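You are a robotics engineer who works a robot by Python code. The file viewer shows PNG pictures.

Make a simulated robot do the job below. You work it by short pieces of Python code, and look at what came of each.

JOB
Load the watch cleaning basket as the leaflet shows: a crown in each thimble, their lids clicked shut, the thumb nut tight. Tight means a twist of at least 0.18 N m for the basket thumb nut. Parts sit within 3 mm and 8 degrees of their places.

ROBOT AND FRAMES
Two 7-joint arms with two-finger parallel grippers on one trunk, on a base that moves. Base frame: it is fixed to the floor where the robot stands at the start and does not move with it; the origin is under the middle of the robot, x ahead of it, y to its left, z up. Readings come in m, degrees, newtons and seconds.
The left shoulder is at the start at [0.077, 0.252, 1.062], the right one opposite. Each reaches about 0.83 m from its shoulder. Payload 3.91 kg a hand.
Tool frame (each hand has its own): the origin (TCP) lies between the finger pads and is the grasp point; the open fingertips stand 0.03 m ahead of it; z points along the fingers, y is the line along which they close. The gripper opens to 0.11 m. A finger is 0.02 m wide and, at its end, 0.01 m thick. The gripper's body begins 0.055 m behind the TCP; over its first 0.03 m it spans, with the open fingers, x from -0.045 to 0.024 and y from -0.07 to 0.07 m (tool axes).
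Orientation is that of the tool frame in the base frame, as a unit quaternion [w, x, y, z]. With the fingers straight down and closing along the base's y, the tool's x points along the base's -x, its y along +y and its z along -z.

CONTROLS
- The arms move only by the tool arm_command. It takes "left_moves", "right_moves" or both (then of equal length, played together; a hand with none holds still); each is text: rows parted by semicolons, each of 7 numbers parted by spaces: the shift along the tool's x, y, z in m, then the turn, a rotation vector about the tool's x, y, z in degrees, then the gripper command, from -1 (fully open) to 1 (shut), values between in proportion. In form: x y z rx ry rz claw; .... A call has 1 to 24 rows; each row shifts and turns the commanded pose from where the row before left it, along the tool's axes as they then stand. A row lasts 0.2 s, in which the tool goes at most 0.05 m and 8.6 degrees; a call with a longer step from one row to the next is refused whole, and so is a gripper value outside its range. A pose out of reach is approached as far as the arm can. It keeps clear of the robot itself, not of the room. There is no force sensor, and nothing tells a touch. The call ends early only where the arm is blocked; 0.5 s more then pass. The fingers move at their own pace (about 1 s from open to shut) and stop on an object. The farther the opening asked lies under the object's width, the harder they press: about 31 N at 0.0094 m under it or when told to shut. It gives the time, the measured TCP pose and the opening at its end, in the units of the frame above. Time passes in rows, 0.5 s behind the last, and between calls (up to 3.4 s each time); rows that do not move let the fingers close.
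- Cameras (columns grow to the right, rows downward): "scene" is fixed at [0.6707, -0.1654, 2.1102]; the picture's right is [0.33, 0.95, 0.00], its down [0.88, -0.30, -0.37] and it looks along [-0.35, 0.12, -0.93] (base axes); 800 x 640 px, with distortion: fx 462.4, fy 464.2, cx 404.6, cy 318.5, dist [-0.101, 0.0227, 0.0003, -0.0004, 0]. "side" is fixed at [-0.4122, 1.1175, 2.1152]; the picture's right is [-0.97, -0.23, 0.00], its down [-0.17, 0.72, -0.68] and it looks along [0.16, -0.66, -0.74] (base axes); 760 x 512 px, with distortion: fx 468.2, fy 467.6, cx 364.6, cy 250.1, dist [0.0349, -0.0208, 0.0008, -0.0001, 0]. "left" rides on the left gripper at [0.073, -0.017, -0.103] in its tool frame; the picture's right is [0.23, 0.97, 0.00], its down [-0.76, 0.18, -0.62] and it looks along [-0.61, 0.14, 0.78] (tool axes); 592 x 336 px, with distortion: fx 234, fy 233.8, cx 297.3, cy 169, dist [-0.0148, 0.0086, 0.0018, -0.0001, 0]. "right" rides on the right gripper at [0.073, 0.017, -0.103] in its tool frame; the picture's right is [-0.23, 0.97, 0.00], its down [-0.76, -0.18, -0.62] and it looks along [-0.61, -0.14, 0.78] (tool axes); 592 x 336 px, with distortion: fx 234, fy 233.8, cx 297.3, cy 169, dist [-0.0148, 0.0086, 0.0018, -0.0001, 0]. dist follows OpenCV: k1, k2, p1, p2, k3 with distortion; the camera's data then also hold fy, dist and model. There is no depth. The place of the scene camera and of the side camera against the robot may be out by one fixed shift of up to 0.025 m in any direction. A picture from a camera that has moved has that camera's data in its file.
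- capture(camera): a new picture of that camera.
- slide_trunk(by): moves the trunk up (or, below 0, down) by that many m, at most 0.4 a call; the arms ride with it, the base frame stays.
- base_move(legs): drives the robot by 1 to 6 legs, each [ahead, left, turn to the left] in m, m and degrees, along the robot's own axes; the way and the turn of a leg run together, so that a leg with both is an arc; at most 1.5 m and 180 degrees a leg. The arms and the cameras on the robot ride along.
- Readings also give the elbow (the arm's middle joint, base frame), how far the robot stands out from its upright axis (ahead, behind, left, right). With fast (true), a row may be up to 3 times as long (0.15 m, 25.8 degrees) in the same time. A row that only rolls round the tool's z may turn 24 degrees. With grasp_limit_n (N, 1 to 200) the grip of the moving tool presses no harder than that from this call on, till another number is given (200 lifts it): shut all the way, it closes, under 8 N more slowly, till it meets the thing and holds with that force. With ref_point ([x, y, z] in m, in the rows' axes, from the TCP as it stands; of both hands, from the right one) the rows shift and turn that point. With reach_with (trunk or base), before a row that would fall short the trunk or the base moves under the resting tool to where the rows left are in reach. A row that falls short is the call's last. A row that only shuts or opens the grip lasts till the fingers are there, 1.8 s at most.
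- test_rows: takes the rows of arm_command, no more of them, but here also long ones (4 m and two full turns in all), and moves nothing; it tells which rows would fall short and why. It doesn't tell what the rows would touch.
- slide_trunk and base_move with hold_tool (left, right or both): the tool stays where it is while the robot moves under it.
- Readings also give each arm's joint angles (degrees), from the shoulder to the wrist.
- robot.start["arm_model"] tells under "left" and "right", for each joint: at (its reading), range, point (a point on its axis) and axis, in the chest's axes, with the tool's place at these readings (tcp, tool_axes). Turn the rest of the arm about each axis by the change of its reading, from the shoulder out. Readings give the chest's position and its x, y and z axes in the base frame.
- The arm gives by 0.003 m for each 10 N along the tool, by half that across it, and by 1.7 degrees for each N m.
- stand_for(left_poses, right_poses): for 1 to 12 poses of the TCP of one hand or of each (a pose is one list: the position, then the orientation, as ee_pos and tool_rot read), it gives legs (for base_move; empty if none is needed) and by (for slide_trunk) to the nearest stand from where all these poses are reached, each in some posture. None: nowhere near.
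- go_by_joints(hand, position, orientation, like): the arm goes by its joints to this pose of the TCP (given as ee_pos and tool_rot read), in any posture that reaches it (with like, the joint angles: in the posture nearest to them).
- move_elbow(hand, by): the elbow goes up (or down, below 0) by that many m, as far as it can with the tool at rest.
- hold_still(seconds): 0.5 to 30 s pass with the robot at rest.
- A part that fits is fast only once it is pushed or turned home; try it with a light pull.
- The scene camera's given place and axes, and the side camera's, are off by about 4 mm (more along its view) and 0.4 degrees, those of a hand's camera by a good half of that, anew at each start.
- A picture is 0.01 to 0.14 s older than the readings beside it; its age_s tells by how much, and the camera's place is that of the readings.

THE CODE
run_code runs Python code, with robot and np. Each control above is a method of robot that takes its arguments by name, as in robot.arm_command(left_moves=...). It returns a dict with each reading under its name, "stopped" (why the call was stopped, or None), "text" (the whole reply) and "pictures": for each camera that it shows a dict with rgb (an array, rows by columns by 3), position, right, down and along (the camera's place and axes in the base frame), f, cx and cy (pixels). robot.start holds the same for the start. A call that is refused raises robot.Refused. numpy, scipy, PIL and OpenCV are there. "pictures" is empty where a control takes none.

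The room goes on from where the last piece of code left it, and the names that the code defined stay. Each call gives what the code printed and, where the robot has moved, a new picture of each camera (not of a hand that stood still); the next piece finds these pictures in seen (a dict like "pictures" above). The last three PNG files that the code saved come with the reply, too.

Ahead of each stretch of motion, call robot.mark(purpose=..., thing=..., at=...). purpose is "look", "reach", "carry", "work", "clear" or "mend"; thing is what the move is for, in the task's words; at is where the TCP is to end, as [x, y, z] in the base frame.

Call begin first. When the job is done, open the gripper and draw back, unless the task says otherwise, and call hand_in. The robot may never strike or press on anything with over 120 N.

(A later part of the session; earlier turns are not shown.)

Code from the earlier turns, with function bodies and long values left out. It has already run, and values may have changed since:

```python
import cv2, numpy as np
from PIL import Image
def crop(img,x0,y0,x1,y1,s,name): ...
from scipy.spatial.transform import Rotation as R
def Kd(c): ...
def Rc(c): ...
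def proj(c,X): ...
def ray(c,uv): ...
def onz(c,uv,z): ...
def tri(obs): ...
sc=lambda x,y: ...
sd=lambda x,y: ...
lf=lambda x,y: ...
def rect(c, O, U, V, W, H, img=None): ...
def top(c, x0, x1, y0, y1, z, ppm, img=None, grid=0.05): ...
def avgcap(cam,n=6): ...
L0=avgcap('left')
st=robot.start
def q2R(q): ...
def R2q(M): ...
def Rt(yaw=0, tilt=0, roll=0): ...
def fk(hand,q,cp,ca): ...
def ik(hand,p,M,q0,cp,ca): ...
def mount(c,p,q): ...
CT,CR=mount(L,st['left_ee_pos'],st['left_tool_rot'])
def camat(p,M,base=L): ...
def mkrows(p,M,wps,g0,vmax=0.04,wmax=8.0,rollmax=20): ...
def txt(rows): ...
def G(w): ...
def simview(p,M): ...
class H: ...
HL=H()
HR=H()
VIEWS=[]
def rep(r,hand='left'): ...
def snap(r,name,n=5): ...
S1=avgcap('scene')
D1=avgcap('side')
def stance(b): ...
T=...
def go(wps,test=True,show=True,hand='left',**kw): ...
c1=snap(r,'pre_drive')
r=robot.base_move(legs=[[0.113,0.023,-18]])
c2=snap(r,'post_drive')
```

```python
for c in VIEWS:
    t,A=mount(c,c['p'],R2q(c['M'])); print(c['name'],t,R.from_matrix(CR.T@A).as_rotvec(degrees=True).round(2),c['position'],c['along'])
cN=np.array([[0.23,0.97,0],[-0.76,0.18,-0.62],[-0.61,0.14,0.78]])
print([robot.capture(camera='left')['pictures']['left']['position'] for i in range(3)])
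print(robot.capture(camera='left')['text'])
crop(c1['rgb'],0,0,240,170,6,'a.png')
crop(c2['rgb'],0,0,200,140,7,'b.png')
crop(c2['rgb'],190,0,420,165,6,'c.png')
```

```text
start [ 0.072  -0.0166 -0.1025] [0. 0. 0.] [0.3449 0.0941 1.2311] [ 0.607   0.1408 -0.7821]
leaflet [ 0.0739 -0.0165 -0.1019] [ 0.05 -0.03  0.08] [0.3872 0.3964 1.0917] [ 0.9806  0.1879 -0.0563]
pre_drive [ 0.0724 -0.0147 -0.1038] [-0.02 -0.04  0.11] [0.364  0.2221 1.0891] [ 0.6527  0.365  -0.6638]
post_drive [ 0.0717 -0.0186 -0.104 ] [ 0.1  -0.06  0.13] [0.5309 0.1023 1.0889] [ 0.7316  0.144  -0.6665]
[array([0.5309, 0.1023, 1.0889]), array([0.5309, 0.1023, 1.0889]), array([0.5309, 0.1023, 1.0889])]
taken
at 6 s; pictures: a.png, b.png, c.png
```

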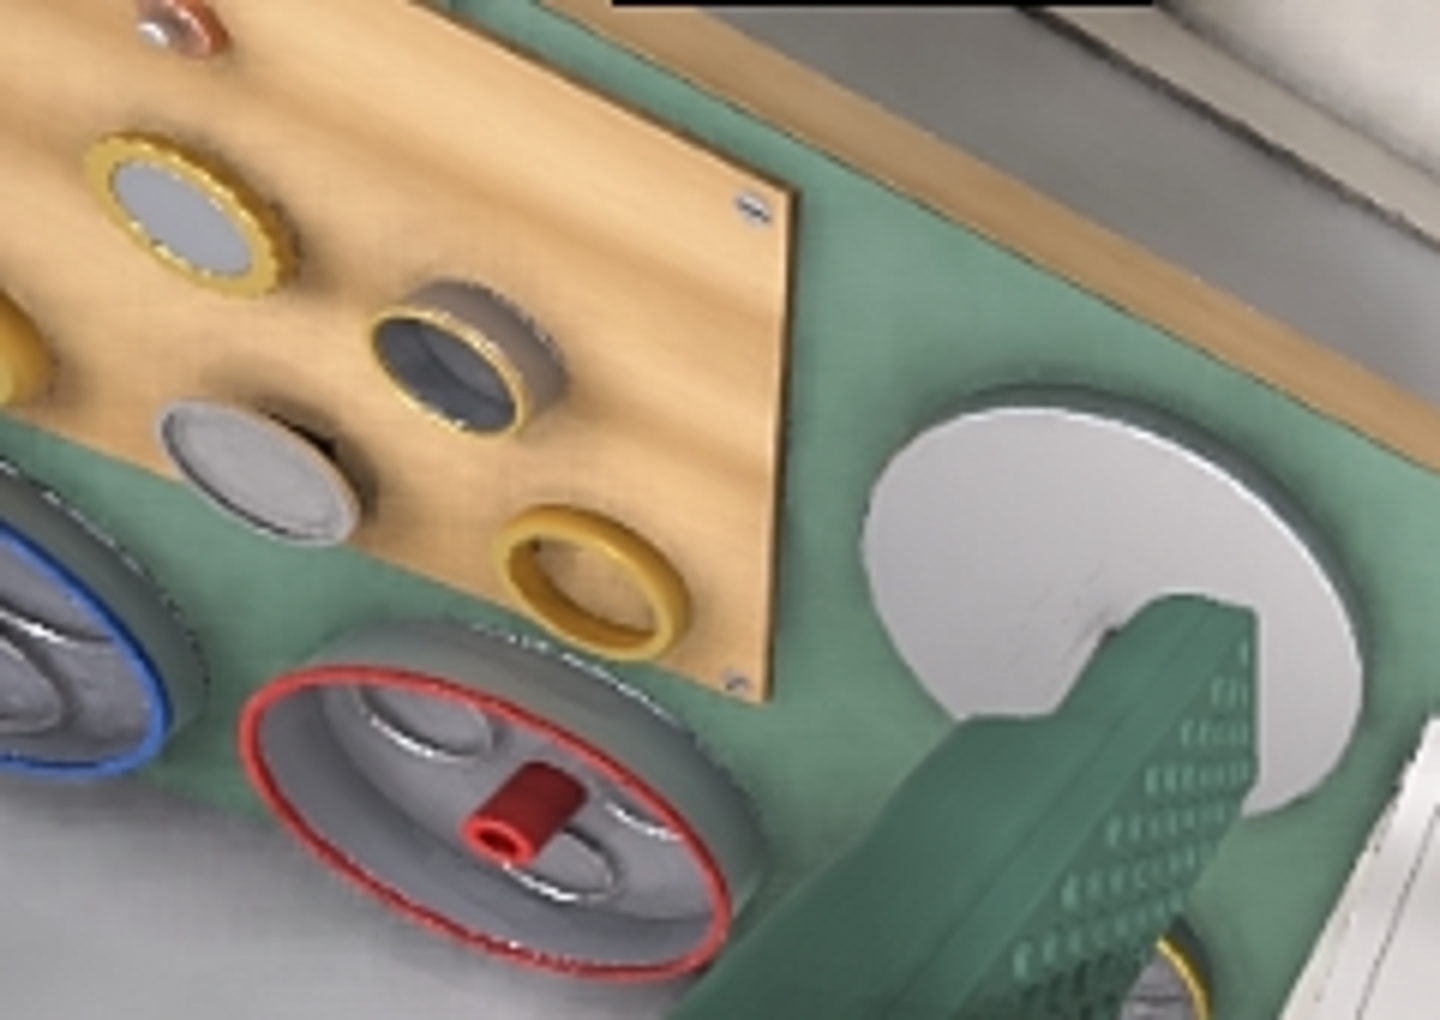

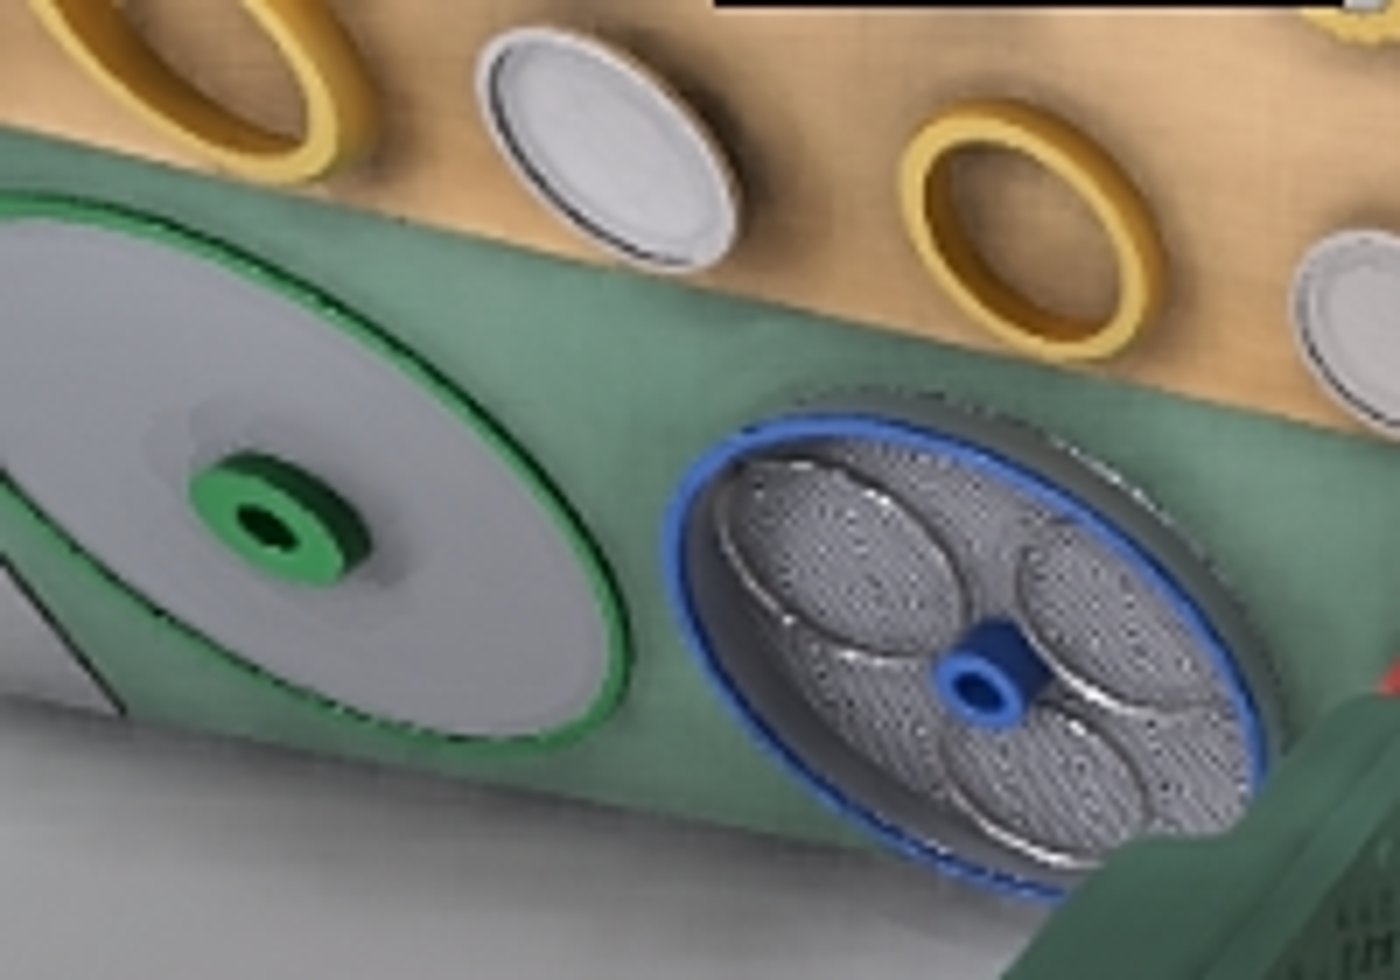

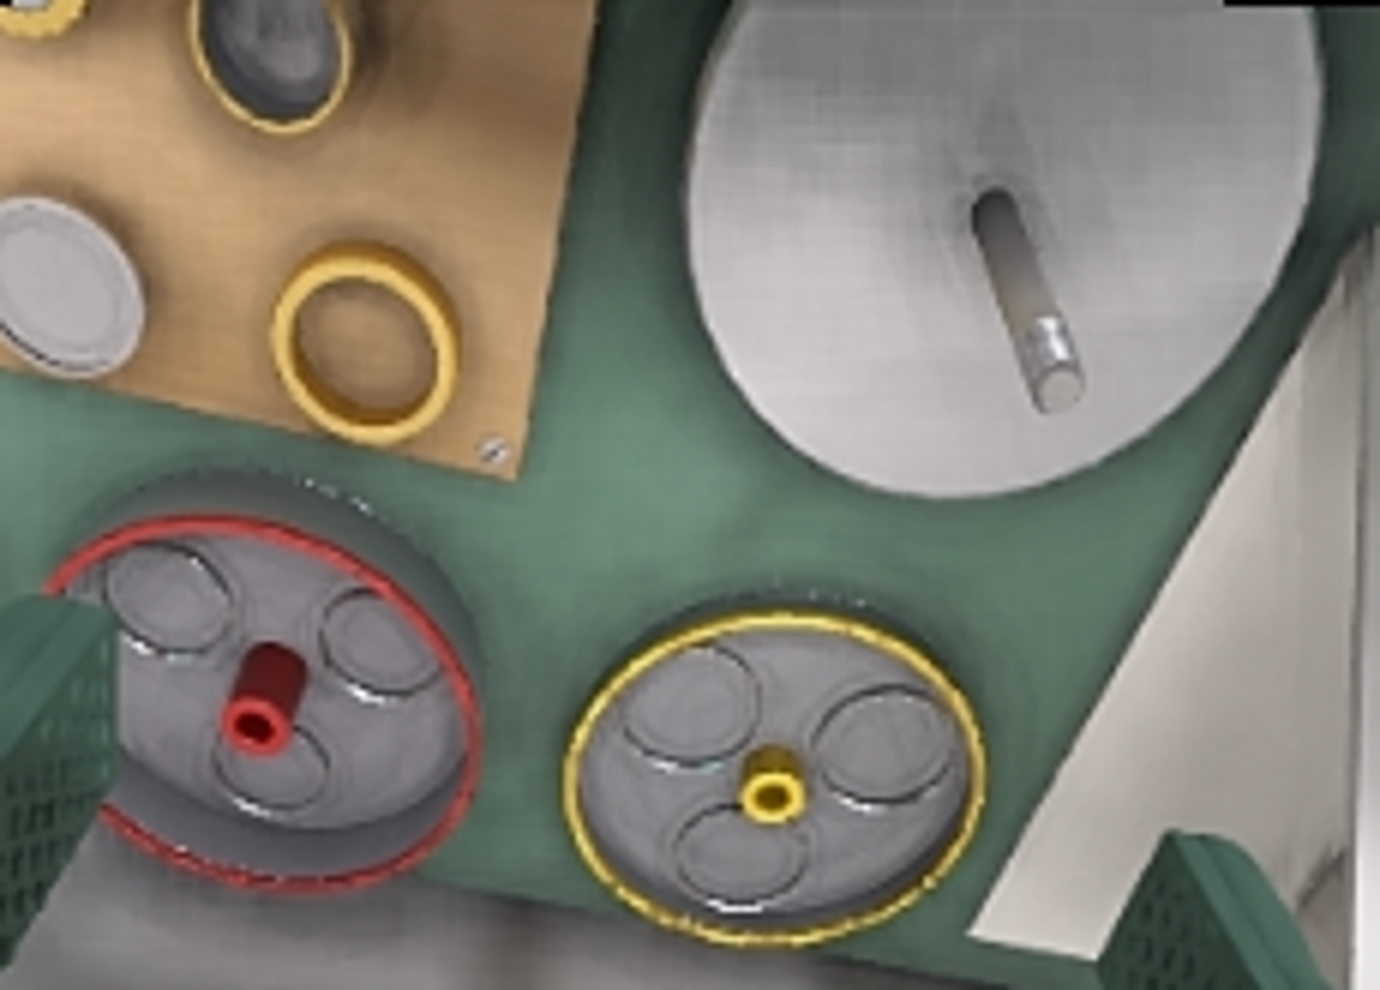

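```python
zm=lambda x0,y0,s:(lambda x,y:np.array([x0+(x+.5)/s-.5,y0+(y+.5)/s-.5]))
a1=zm(0,0,6);b2=zm(0,0,7);cc2=zm(190,0,6)
print('red hub',tri([(c1,a1(500,835)),(c2,cc2(253,723)),(L0,lf(546,383))]))
print('ring1',tri([(c1,a1(588,590)),(c2,cc2(364,347)),(L0,lf(581,291))]))
print('back1',tri([(c1,a1(255,475)),(c2,cc2(58,290)),(L0,lf(500,280))]))
print('screwB',tri([(c1,a1(737,683)),(c2,cc2(491,450)),(L0,lf(613,311))]))
print('screwA',tri([(c1,a1(752,208)),(L0,lf(642,162))]))
print('thimble1',tri([(c1,a1(447,371)),(L0,lf(562,234))]))
print('lid1',tri([(c1,a1(182,215)),(L0,lf(499,212))]))
print('yellow hub',tri([(c2,cc2(773,796)),(L0,lf(700,397))]))
print('blue hub',tri([(c2,b2(977,688)),(L0,lf(386,349))]))
print('post top',tri([(c2,cc2(1058,388)),(L0,lf(744,325))]))
print('post bot',tri([(c2,cc2(996,212)),(L0,lf(741,261))]))
print('leaf corner',tri([(c2,np.array([1047.5/2.5,95/2.5])),(L0,lf(838,262)),(c1,np.array([595/2.5,297/2.5]))]))
Image.fromarray(top(c2,0.54,0.84,-0.28,0.28,0.805,2600)).save('a.png')
Image.fromarray(top(c1,0.5,0.84,-0.1,0.3,0.805,2600)).save('b.png')
```

```text
red hub (array([0.7449, 0.0502, 0.8246]), [array([-0.5, -0.3]), array([1.3, 0.2]), array([-0.5,  0. ])])
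ring1 (array([0.6579, 0.0669, 0.8131]), [array([-0.7, -0.7]), array([1.3, 0.6]), array([-0.3,  0.1])])
back1 (array([0.6581, 0.0101, 0.818 ]), [array([-0.6, -0.7]), array([0.7, 0.2]), array([-0.1,  0.3])])
screwB (array([0.6778, 0.0932, 0.8042]), [array([-0.7, -1.1]), array([0.7, 0.9]), array([0.1, 0.2])])
screwA (array([0.5512, 0.0943, 0.8053]), [array([-0.1, -0.5]), array([0. , 0.2])])
thimble1 (array([0.6072, 0.0501, 0.8209]), [array([0., 0.]), array([-0., -0.])])
lid1 (array([0.6044, 0.0064, 0.8137]), [array([-0. , -0.1]), array([0. , 0.1])])
yellow hub (array([0.7555, 0.1779, 0.7995]), [array([0.1, 0.1]), array([-0.1, -0.1])])
blue hub (array([ 0.7385, -0.0712,  0.8235]), [array([ 0.3, -0.4]), array([-0.2,  0.2])])
post top (array([0.6072, 0.1745, 0.8839]), [array([0.6, 0.5]), array([-0.3, -0.2])])
post bot (array([0.6074, 0.1752, 0.8102]), [array([0.2, 0.1]), array([-0.1, -0.1])])
leaf corner (array([0.5957, 0.2458, 0.8041]), [array([-0.2,  0.3]), array([ 0.3, -0.1]), array([-0.3, -0.1])])
at 6 s; pictures: a.png, b.png
```

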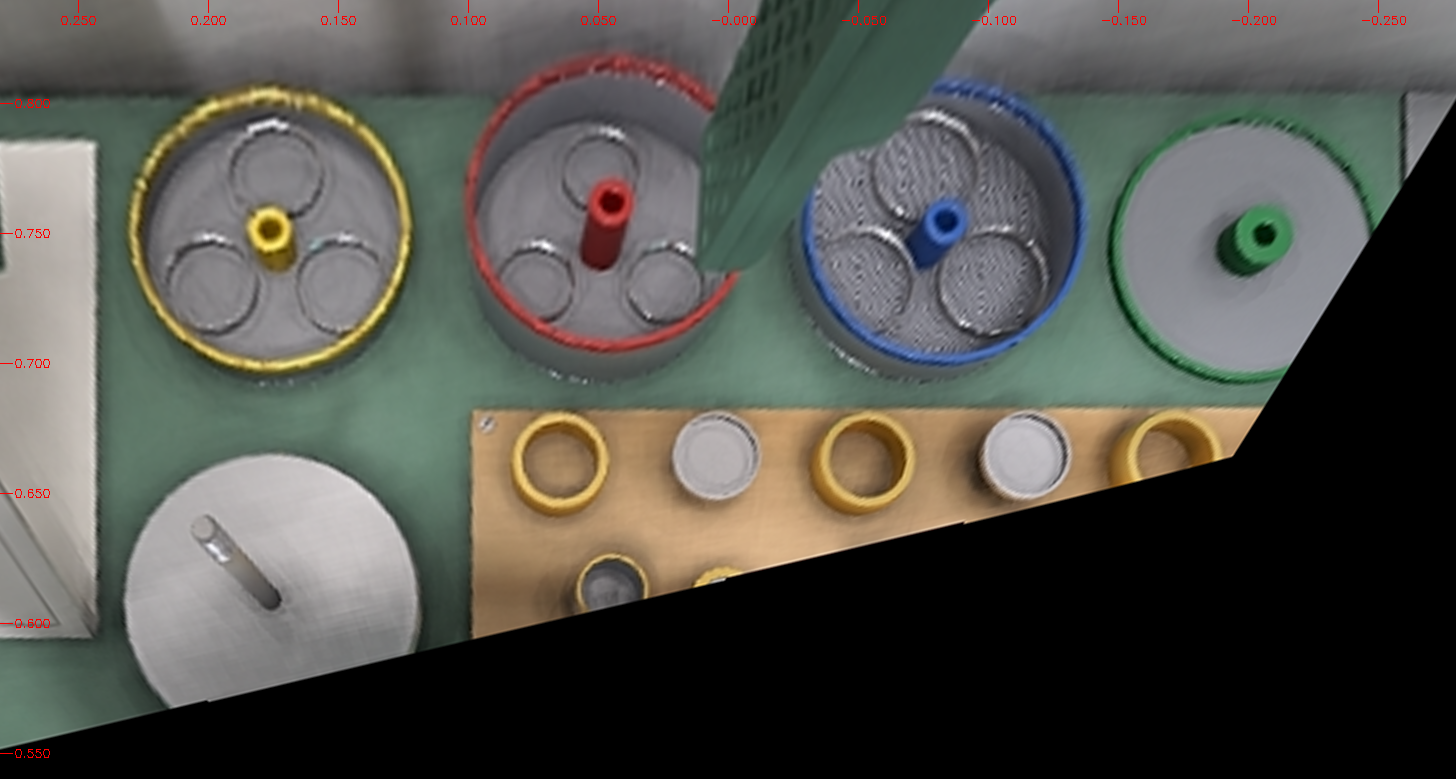

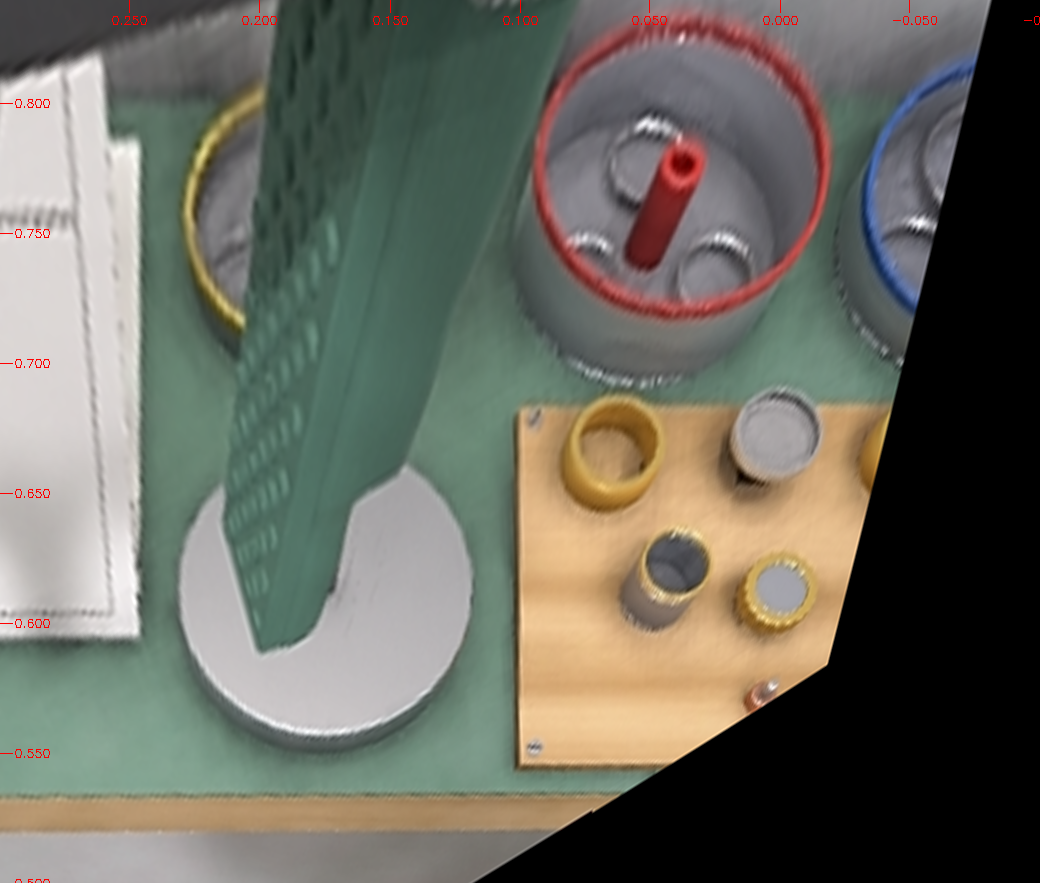

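```python
crop(L0['rgb'],150,85,230,195,10,'a.png')
crop(c2['rgb'],360,125,450,235,10,'b.png')
crop(c1['rgb'],150,85,230,195,10,'c.png')
CTn=np.array([0.073,-0.017,-0.103])
CRs=R.from_matrix([mount(c,c['p'],R2q(c['M']))[1] for c in VIEWS]).mean().as_matrix();print(CRs)
ct=dict(L0);ct['position']=CTn;ct['right'],ct['down'],ct['along']=CRs
def ony(c,uv,y):
    v=ray(c,uv); t=(y-c['position'][1])/v[:,1]; return c['position']+v*t[:,None]
print(ony(ct,[[208.5,101],[208.5,133.5]],-0.055),ony(ct,[[383.8,138.5],[372.5,160.5]],0.055))
print(proj(ct,[[0.01,-0.055,0.03],[-0.01,-0.055,0.03],[0.01,0.055,0.03],[-0.01,0.055,0.03]]))
```

```text
[[ 0.2264  0.974   0.0002]
 [-0.7621  0.1773 -0.6228]
 [-0.6066  0.1409  0.7824]]
[[ 0.0097 -0.055   0.0269]
 [-0.0123 -0.055   0.0268]] [[ 0.0094  0.055   0.027 ]
 [-0.0083  0.055   0.0264]]
[[210.0511  98.4216]
 [209.9718 127.912 ]
 [382.8669 135.3247]
 [370.2158 159.3746]]
at 6 s; pictures: a.png, b.png, c.png
```

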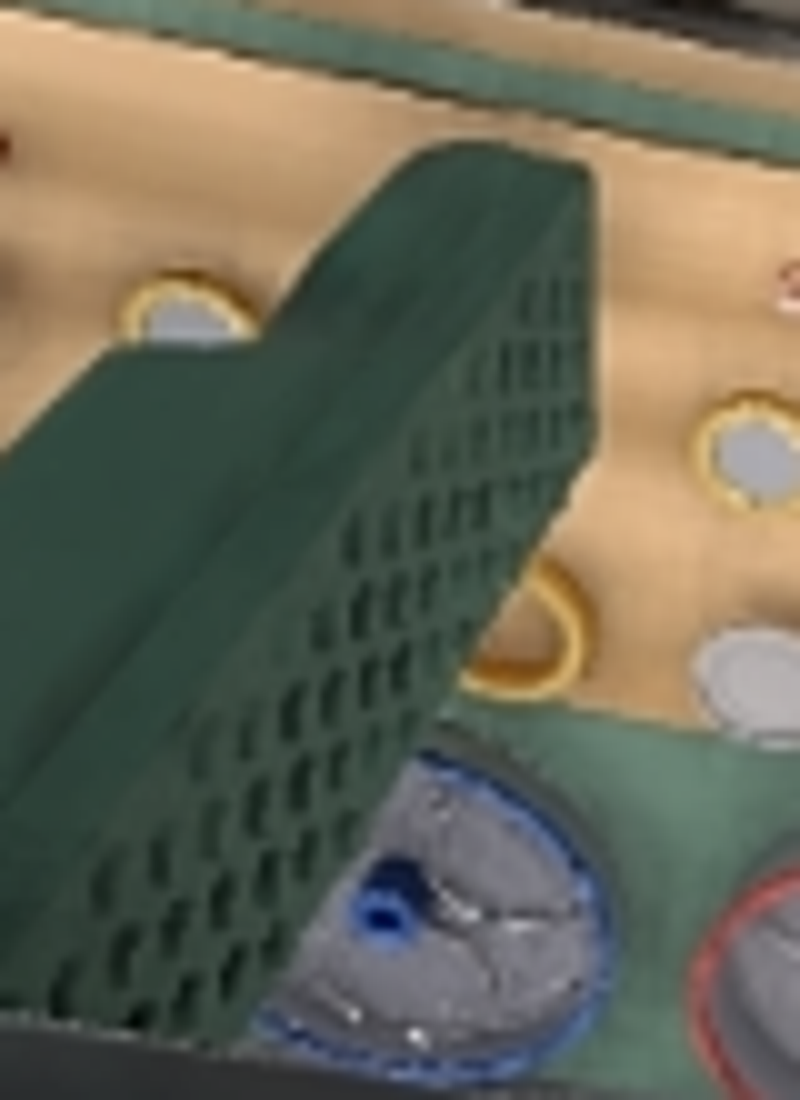

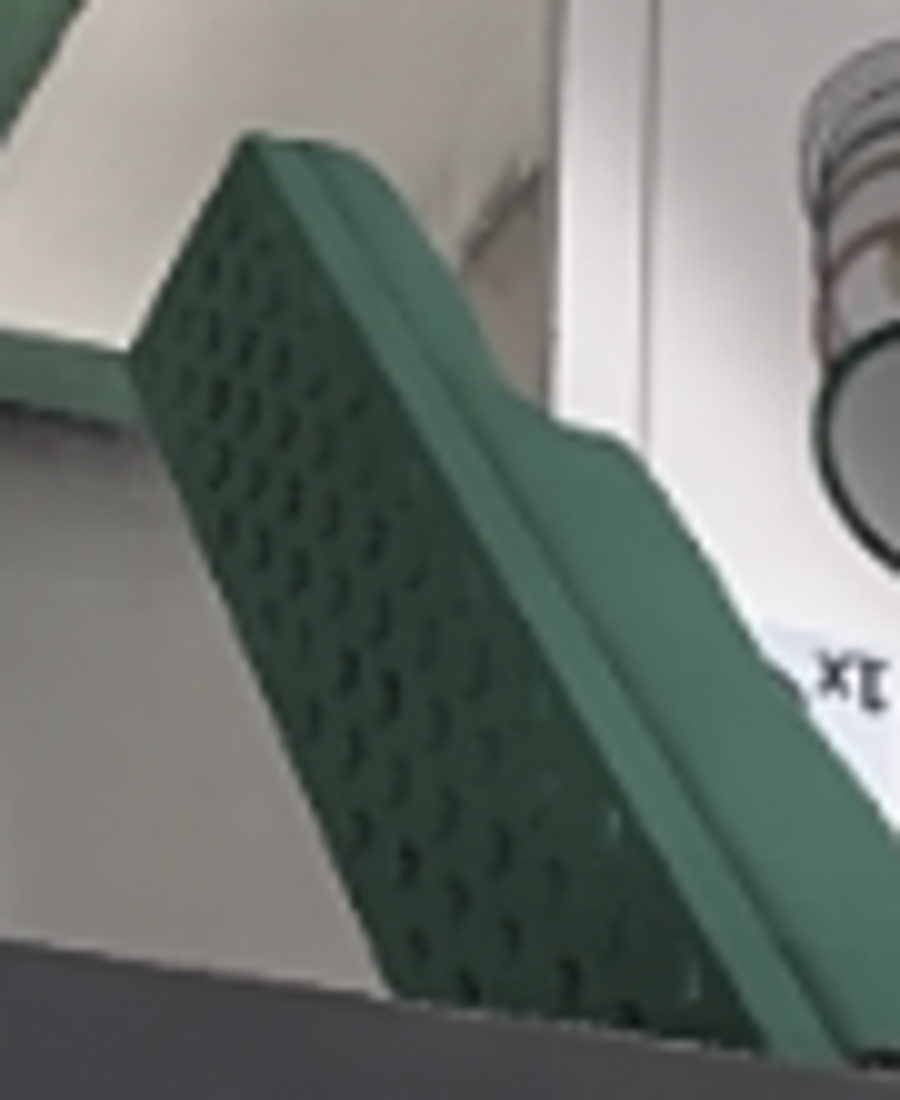

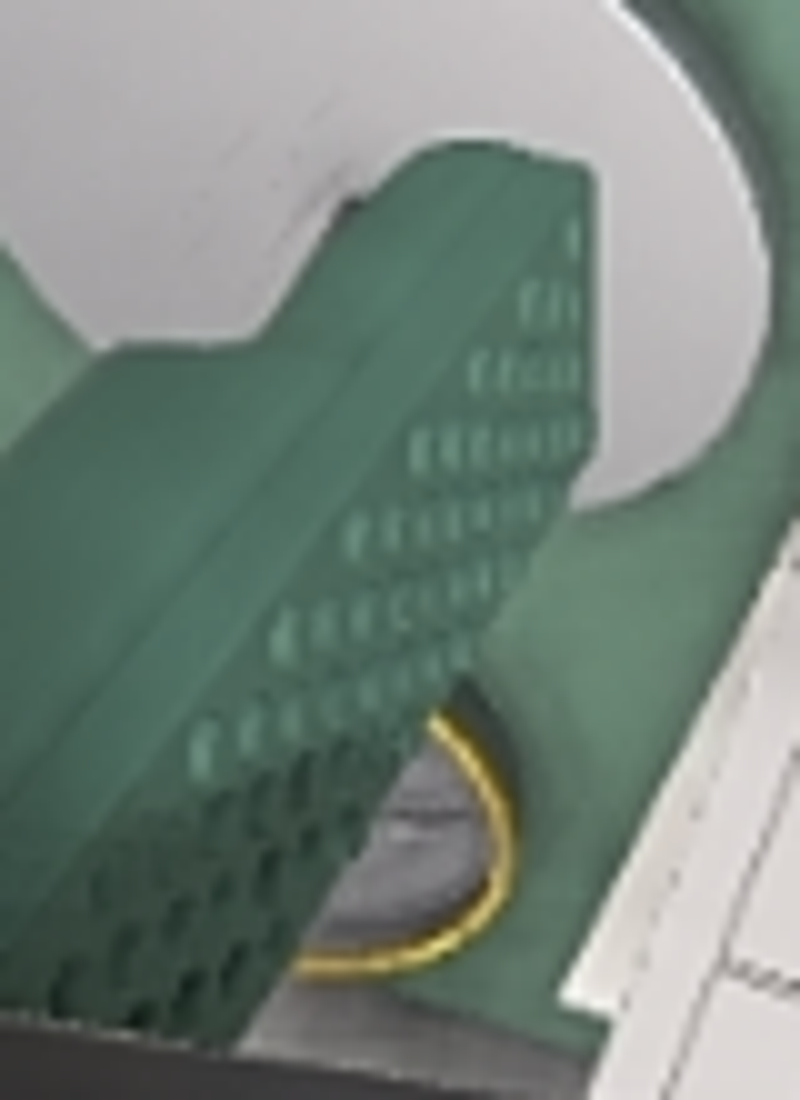

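```python
c2['cmd']=(HL.p.copy(),HL.M.copy())
def snap(r,name,n=5):
    c=avgcap('left',n); c['p']=np.array(r['left_ee_pos']);c['M']=q2R(r['left_tool_rot']);c['w']=r['left_width'];c['name']=name
    c['cmd']=(HL.p.copy(),HL.M.copy()); c['q']=r['left_joint angles'];c['chest']=(np.array(r['chest position']),r['chest axes'])
    print('  cam-derived dp',((c['position']-HL.M@CTn-HL.p)*1000).round(1),'dR',R.from_matrix(Rc(c).T@CRs@HL.M.T).as_rotvec(degrees=True).round(2))
    VIEWS.append(c); return c
def big(c,name,s=2.5): Image.fromarray(c['rgb']).resize((int(592*s),int(336*s)),Image.BICUBIC).save(name)
r=go([dict(p=[0.64,-0.05,0.95],M=Rt(0,3),g=G(0.05))]); c3=snap(r,'wayin'); big(c3,'a.png')
r=go([dict(p=[0.727,-0.072,0.885],M=Rt(0,10),g=G(0.03),v=0.03)]); c4=snap(r,'blue_pre'); big(c4,'b.png')
```

```text
left t 7.2 stop None p [ 0.6401 -0.0503  0.95  ] dp mm [ 0.1 -0.3  0. ] dR [-0.   -0.21  0.11] w 0.0506 q [129.5, 28.5, -86.2, 99.1, -85.7, 96.2, -91.1]
  cam-derived dp [-0.1 -0.4 -0.3] dR [ 0.07 -0.28  0.23]
left t 8.6 stop None p [ 0.7279 -0.0741  0.885 ] dp mm [ 0.9 -2.1  0. ] dR [ 0.09 -0.21  0.24] w 0.0304 q [124.1, 22.9, -91.0, 82.6, -98.2, 87.9, -102.0]
  cam-derived dp [ 0.3 -1.2  0.7] dR [ 0.05 -0.08  0.1 ]
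at 9 s; pictures: scene, left, side, a.png, b.png
```

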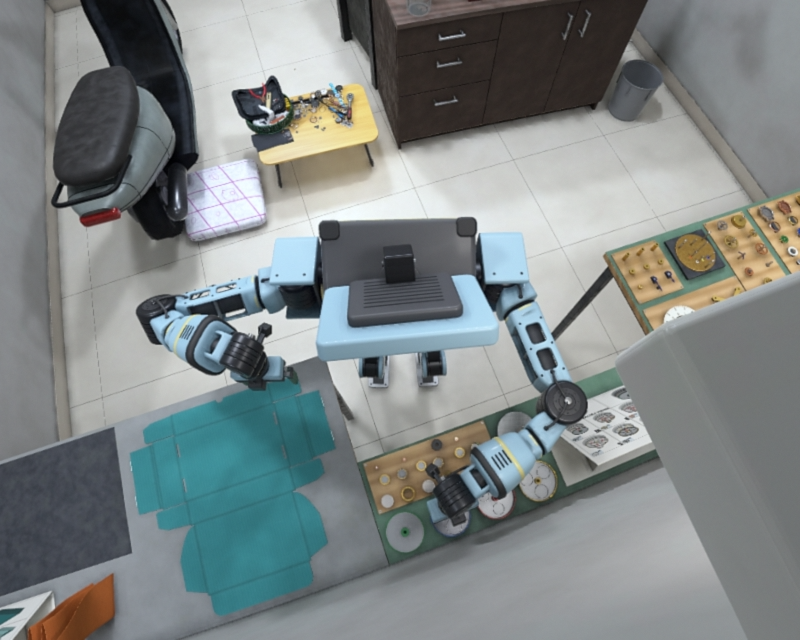

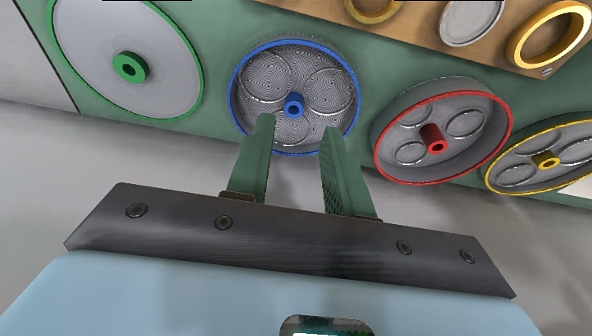

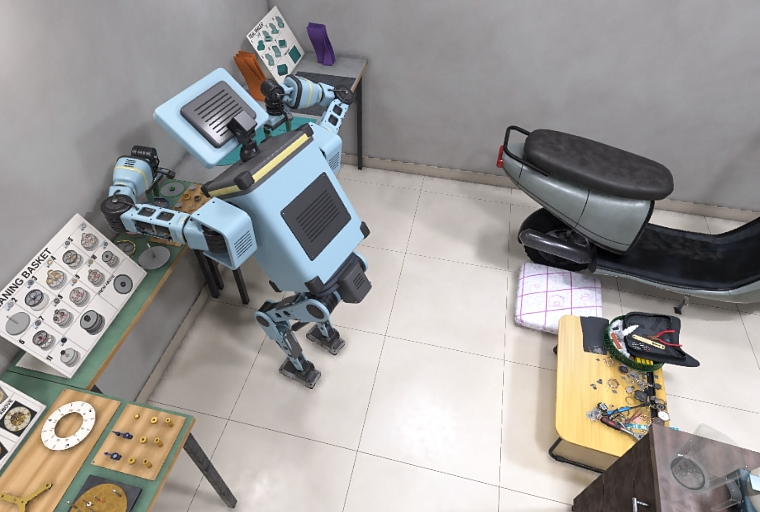

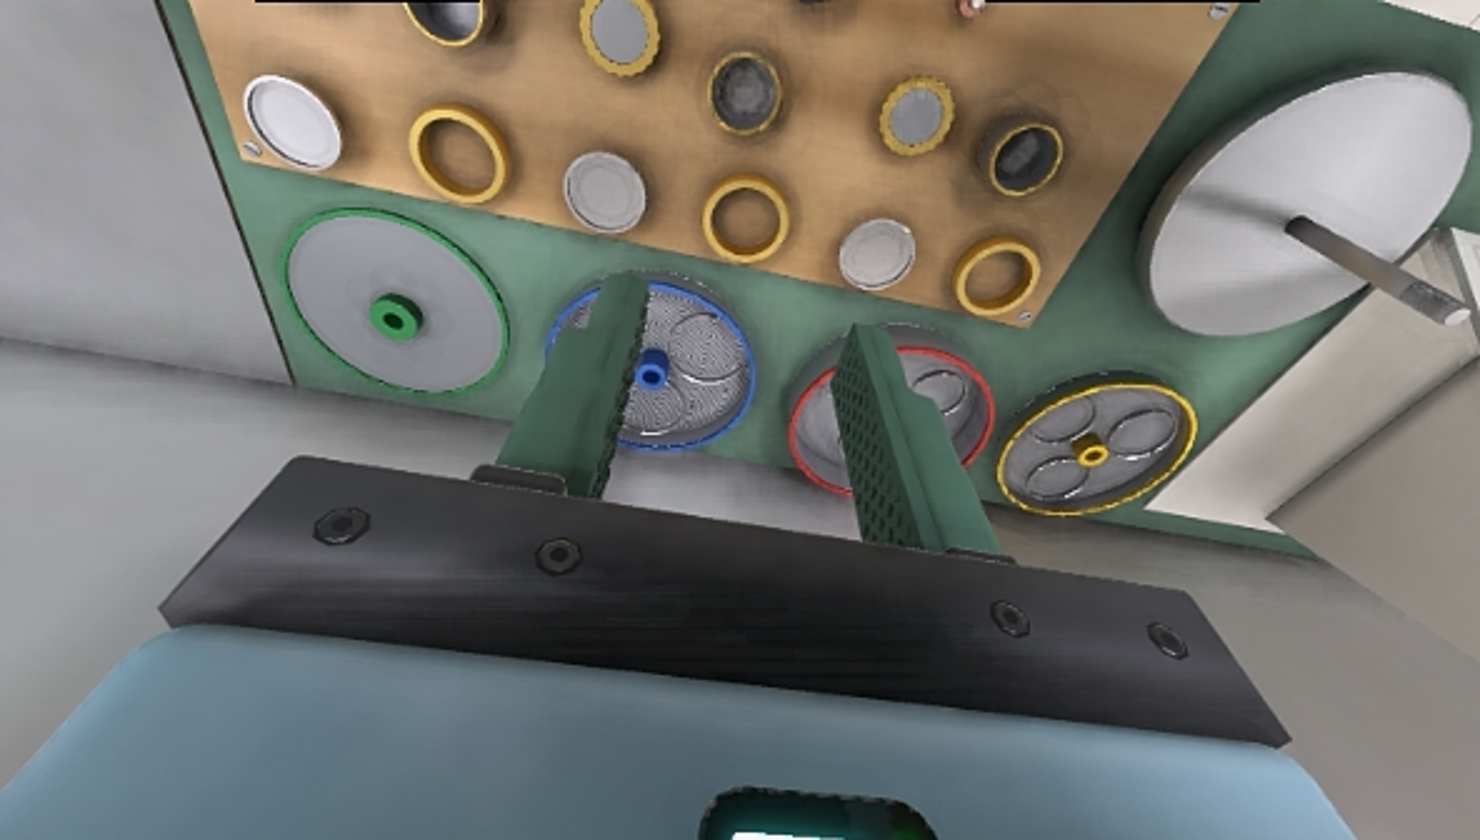

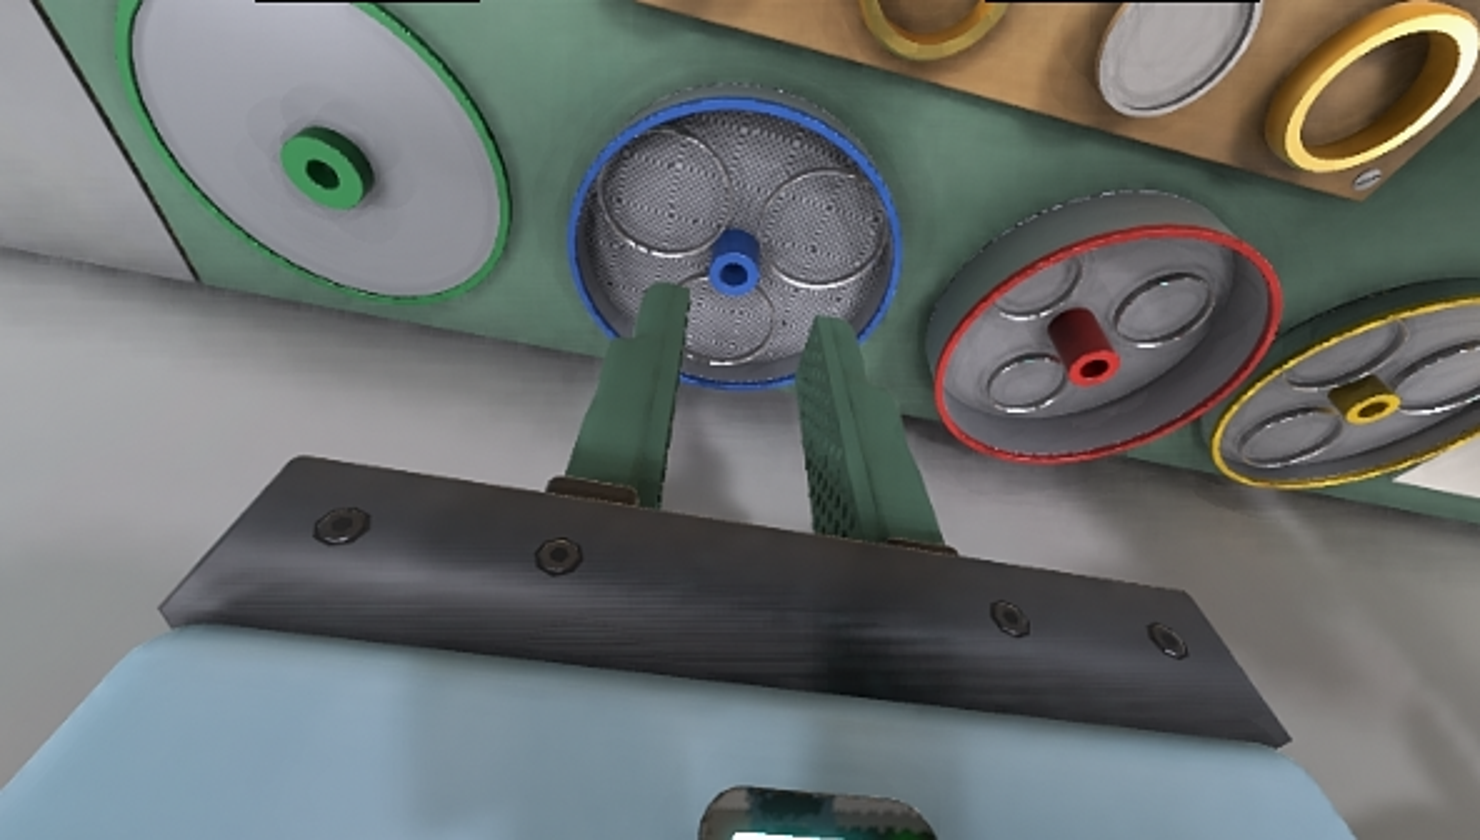

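```python
from scipy.ndimage import map_coordinates, gaussian_filter
from scipy.sparse import lil_matrix
CH={'blue':[-.5,-.5,1],'red':[1,-.5,-.5],'yel':[.5,.5,-1],'grn':[-.5,1,-.5],'lum':[.33,.34,.33],'R':[1,0,0],'G':[0,1,0],'B':[0,0,1],'RG':[.5,.5,0],'RB':[1,0,-1],'mag':[.5,-.5,.5]}
OBJ=dict(yellow=[0.742,0.175],red=[0.743,0.051],blue=[0.743,-0.074],green=[0.743,-0.198],base=[0.607,0.175],
 ring1=[0.658,0.067],ring2=[0.658,-0.048],ring3=[0.658,-0.161],back1=[0.658,0.010],back2=[0.658,-0.105],back3=[0.658,-0.218],
 th1=[0.607,0.050],th2=[0.609,-0.058],th3=[0.605,-0.159],lid1=[0.604,0.006],lid2=[0.602,-0.104],lid3=[0.604,-0.208],
 sA=[0.5512,0.0943],sB=[0.6778,0.0932],sC=[0.6778,-0.244],sD=[0.5512,-0.244])
# feature: z, r, kind, channel, sign (edge: sign of the outward slope), min strength
FT=dict(yrim=[0.813,0.0505,'ridge','yel',1,25],rrim=[0.825,0.0505,'ridge','red',1,25],brim=[0.816,0.0505,'ridge','blue',1,25],grim=[0.802,0.049,'edge','grn',1,10],
 yhole=[0.813,0.004,'edge','RG',1,15],rhole=[0.825,0.004,'edge','R',1,15],bhole=[0.816,0.004,'edge','B',1,15],ghole=[0.810,0.004,'edge','G',1,15],
 yhub=[0.813,0.007,'edge','yel',-1,12],rhub=[0.825,0.007,'edge','red',-1,12],bhub=[0.816,0.007,'edge','blue',-1,12],ghub=[0.810,0.011,'edge','grn',-1,8],
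 base=[0.810,0.0555,'edge','lum',-1,12],ringi=[0.813,0.0145,'edge','G',1,10],ringo=[0.813,0.018,'edge','G',-1,10],back=[0.818,0.016,'edge','B',-1,14],
 th=[0.821,0.012,'ridge','yel',1,18],lidi=[0.812,0.009,'edge','yel',1,15],screw=[0.805,0.0028,'edge','yel',1,10])
def feats_of(o):
    k=o.rstrip('123')
    return dict(yellow=['yrim','yhole','yhub'],red=['rrim','rhole','rhub'],blue=['brim','bhole','bhub'],green=['grim','ghole','ghub'],base=['base'],ring=['ringi','ringo'],back=['back'],th=['th'],lid=['lidi']).get(k,['screw'])
def camof(c,pose):
    d=dict(c); d['position']=pose[0]; d['right'],d['down'],d['along']=pose[1]; return d
def gmask(w):
    m=np.zeros((336,592),np.uint8)
    cv2.fillPoly(m,[np.int32([[0,312],[48,260],[61,242],[114,180],[477,234],[519,295],[545,336],[0,336]])],1)
    for s in(-1,1):
        for pts in ([[x,s*(w/2+y),z] for x in(-.013,.011) for y,z in((0,.0285),(.010,.0285),(0,-.06),(.012,-.06))],[[x,s*(w/2+y),z] for x in(-.013,.012) for y,z in((0,.002),(.017,.002),(0,-.06),(.02,-.06))],[[x,s*(w/2+y),z] for x in(-.013,.018) for y,z in((0,-.045),(.021,-.045),(0,-.07),(.021,-.07))]):
            cv2.fillConvexPoly(m,cv2.convexHull(np.int32(proj(ct,pts).round())),1)
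    m=cv2.dilate(m,np.ones((5,5),np.uint8)); m[:3]=1;m[:,:2]=1;m[:,-2:]=1;m[-2:]=1
    return m
def circ(x,y,z,r,th): return np.stack([x+r*np.cos(th),y+r*np.sin(th),z+0*th],1)
def chan(c,ch):
    cache=c.setdefault('_ch',{})
    if ch not in cache: cache[ch]=gaussian_filter(c['rgb'].astype(float)@np.array(CH[ch],float),0.5)
    return cache[ch]
def measure(c,cam,fn,kind,ch,sg,thr,win,mask=None,N=None,arc=None):
    """fn(th)->3D points. returns th, measured px, normals"""
    t0=np.linspace(0,2*np.pi,24,endpoint=False); X=fn(t0)
    if ((X-cam['position'])@cam['along']).min()<0.02: return None
    u=proj(cam,X); per=np.linalg.norm(np.diff(u,axis=0),axis=1).sum()
    if per>3000: return None
    N=N or int(np.clip(per/2,12,90))
    th=np.linspace(0,2*np.pi,N,endpoint=False)
    if arc is not None: th=th[arc(th)]
    if len(th)==0: return None
    u=proj(cam,fn(th)); tg=proj(cam,fn(th+1e-3))-u; n=np.c_[tg[:,1],-tg[:,0]]; n/=np.linalg.norm(n,axis=1,keepdims=True)
    n*=np.sign(((u-proj(cam,X.mean(0)))*n).sum(1))[:,None]
    ok=(u[:,0]>3)&(u[:,0]<588)&(u[:,1]>3)&(u[:,1]<332)
    if mask is None: mask=c.setdefault('_m',None)
    if mask is None: mask=c['_m']=gmask(c['w'])
    ok[ok]=mask[u[ok,1].round().astype(int),u[ok,0].round().astype(int)]==0
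    if ok.sum()<3: return None
    th,u,n=th[ok],u[ok],n[ok]; I=chan(c,ch)
    s=np.arange(-win,win+1e-6,0.1); tt=np.c_[-n[:,1],n[:,0]]
    def samp(off):
        P=u[:,None,:]+n[:,None,:]*(s[None,:,None]+off)
        return np.mean([map_coordinates(I,[P[...,1]+k*tt[:,None,1],P[...,0]+k*tt[:,None,0]],order=3,mode='nearest',prefilter=False) for k in(-.5,.5)],0)
    if kind=='edge': v=sg*(samp(.6)-samp(-.6))
    else: v=sg*((samp(-.5)+samp(.5))/2-(samp(-2.5)+samp(2.5))/2)
    i=v.argmax(1); good=(v.max(1)>thr*0.6)&(i>0)&(i<len(s)-1)
    if good.sum()<3: return None
    return th[good],(u+n*s[i][:,None])[good],n[good]
def overlay(c,cam,curves,name=None,box=(0,0,592,240),s=2.5,pts=None):
    x0,y0,x1,y1=box
    im=cv2.resize(c['rgb'][y0:y1,x0:x1],None,fx=s,fy=s,interpolation=cv2.INTER_CUBIC).copy()
    for X in curves:
        X=np.atleast_2d(X)
        if ((X-cam['position'])@cam['along']).min()<0.02: continue
        for q in (proj(cam,X)-[x0,y0]+.5)*s-.5:
            if abs(q).max()<5000: cv2.circle(im,(int(q[0]*16),int(q[1]*16)),14,(255,0,255),-1,cv2.LINE_AA,4)
    if pts is not None:
        for q in (np.array(pts)-[x0,y0]+.5)*s-.5: cv2.circle(im,(int(q[0]*16),int(q[1]*16)),14,(0,255,255),-1,cv2.LINE_AA,4)
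    if name: Image.fromarray(im).save(name)
    return im
TH=np.linspace(0,2*np.pi,28,endpoint=False)
def allc(objs): return [circ(*OBJ[o],FT[f][0],FT[f][1],TH) for o in objs for f in feats_of(o)]
ims=[overlay(c,c,allc(OBJ),box=(0,0,592,200)) for c in (c2,c3,c4,L0)]
Image.fromarray(np.vstack(ims[:2])).save('a.png');Image.fromarray(np.vstack(ims[2:])).save('b.png')
```

```text
at 9 s; pictures: a.png, b.png
```

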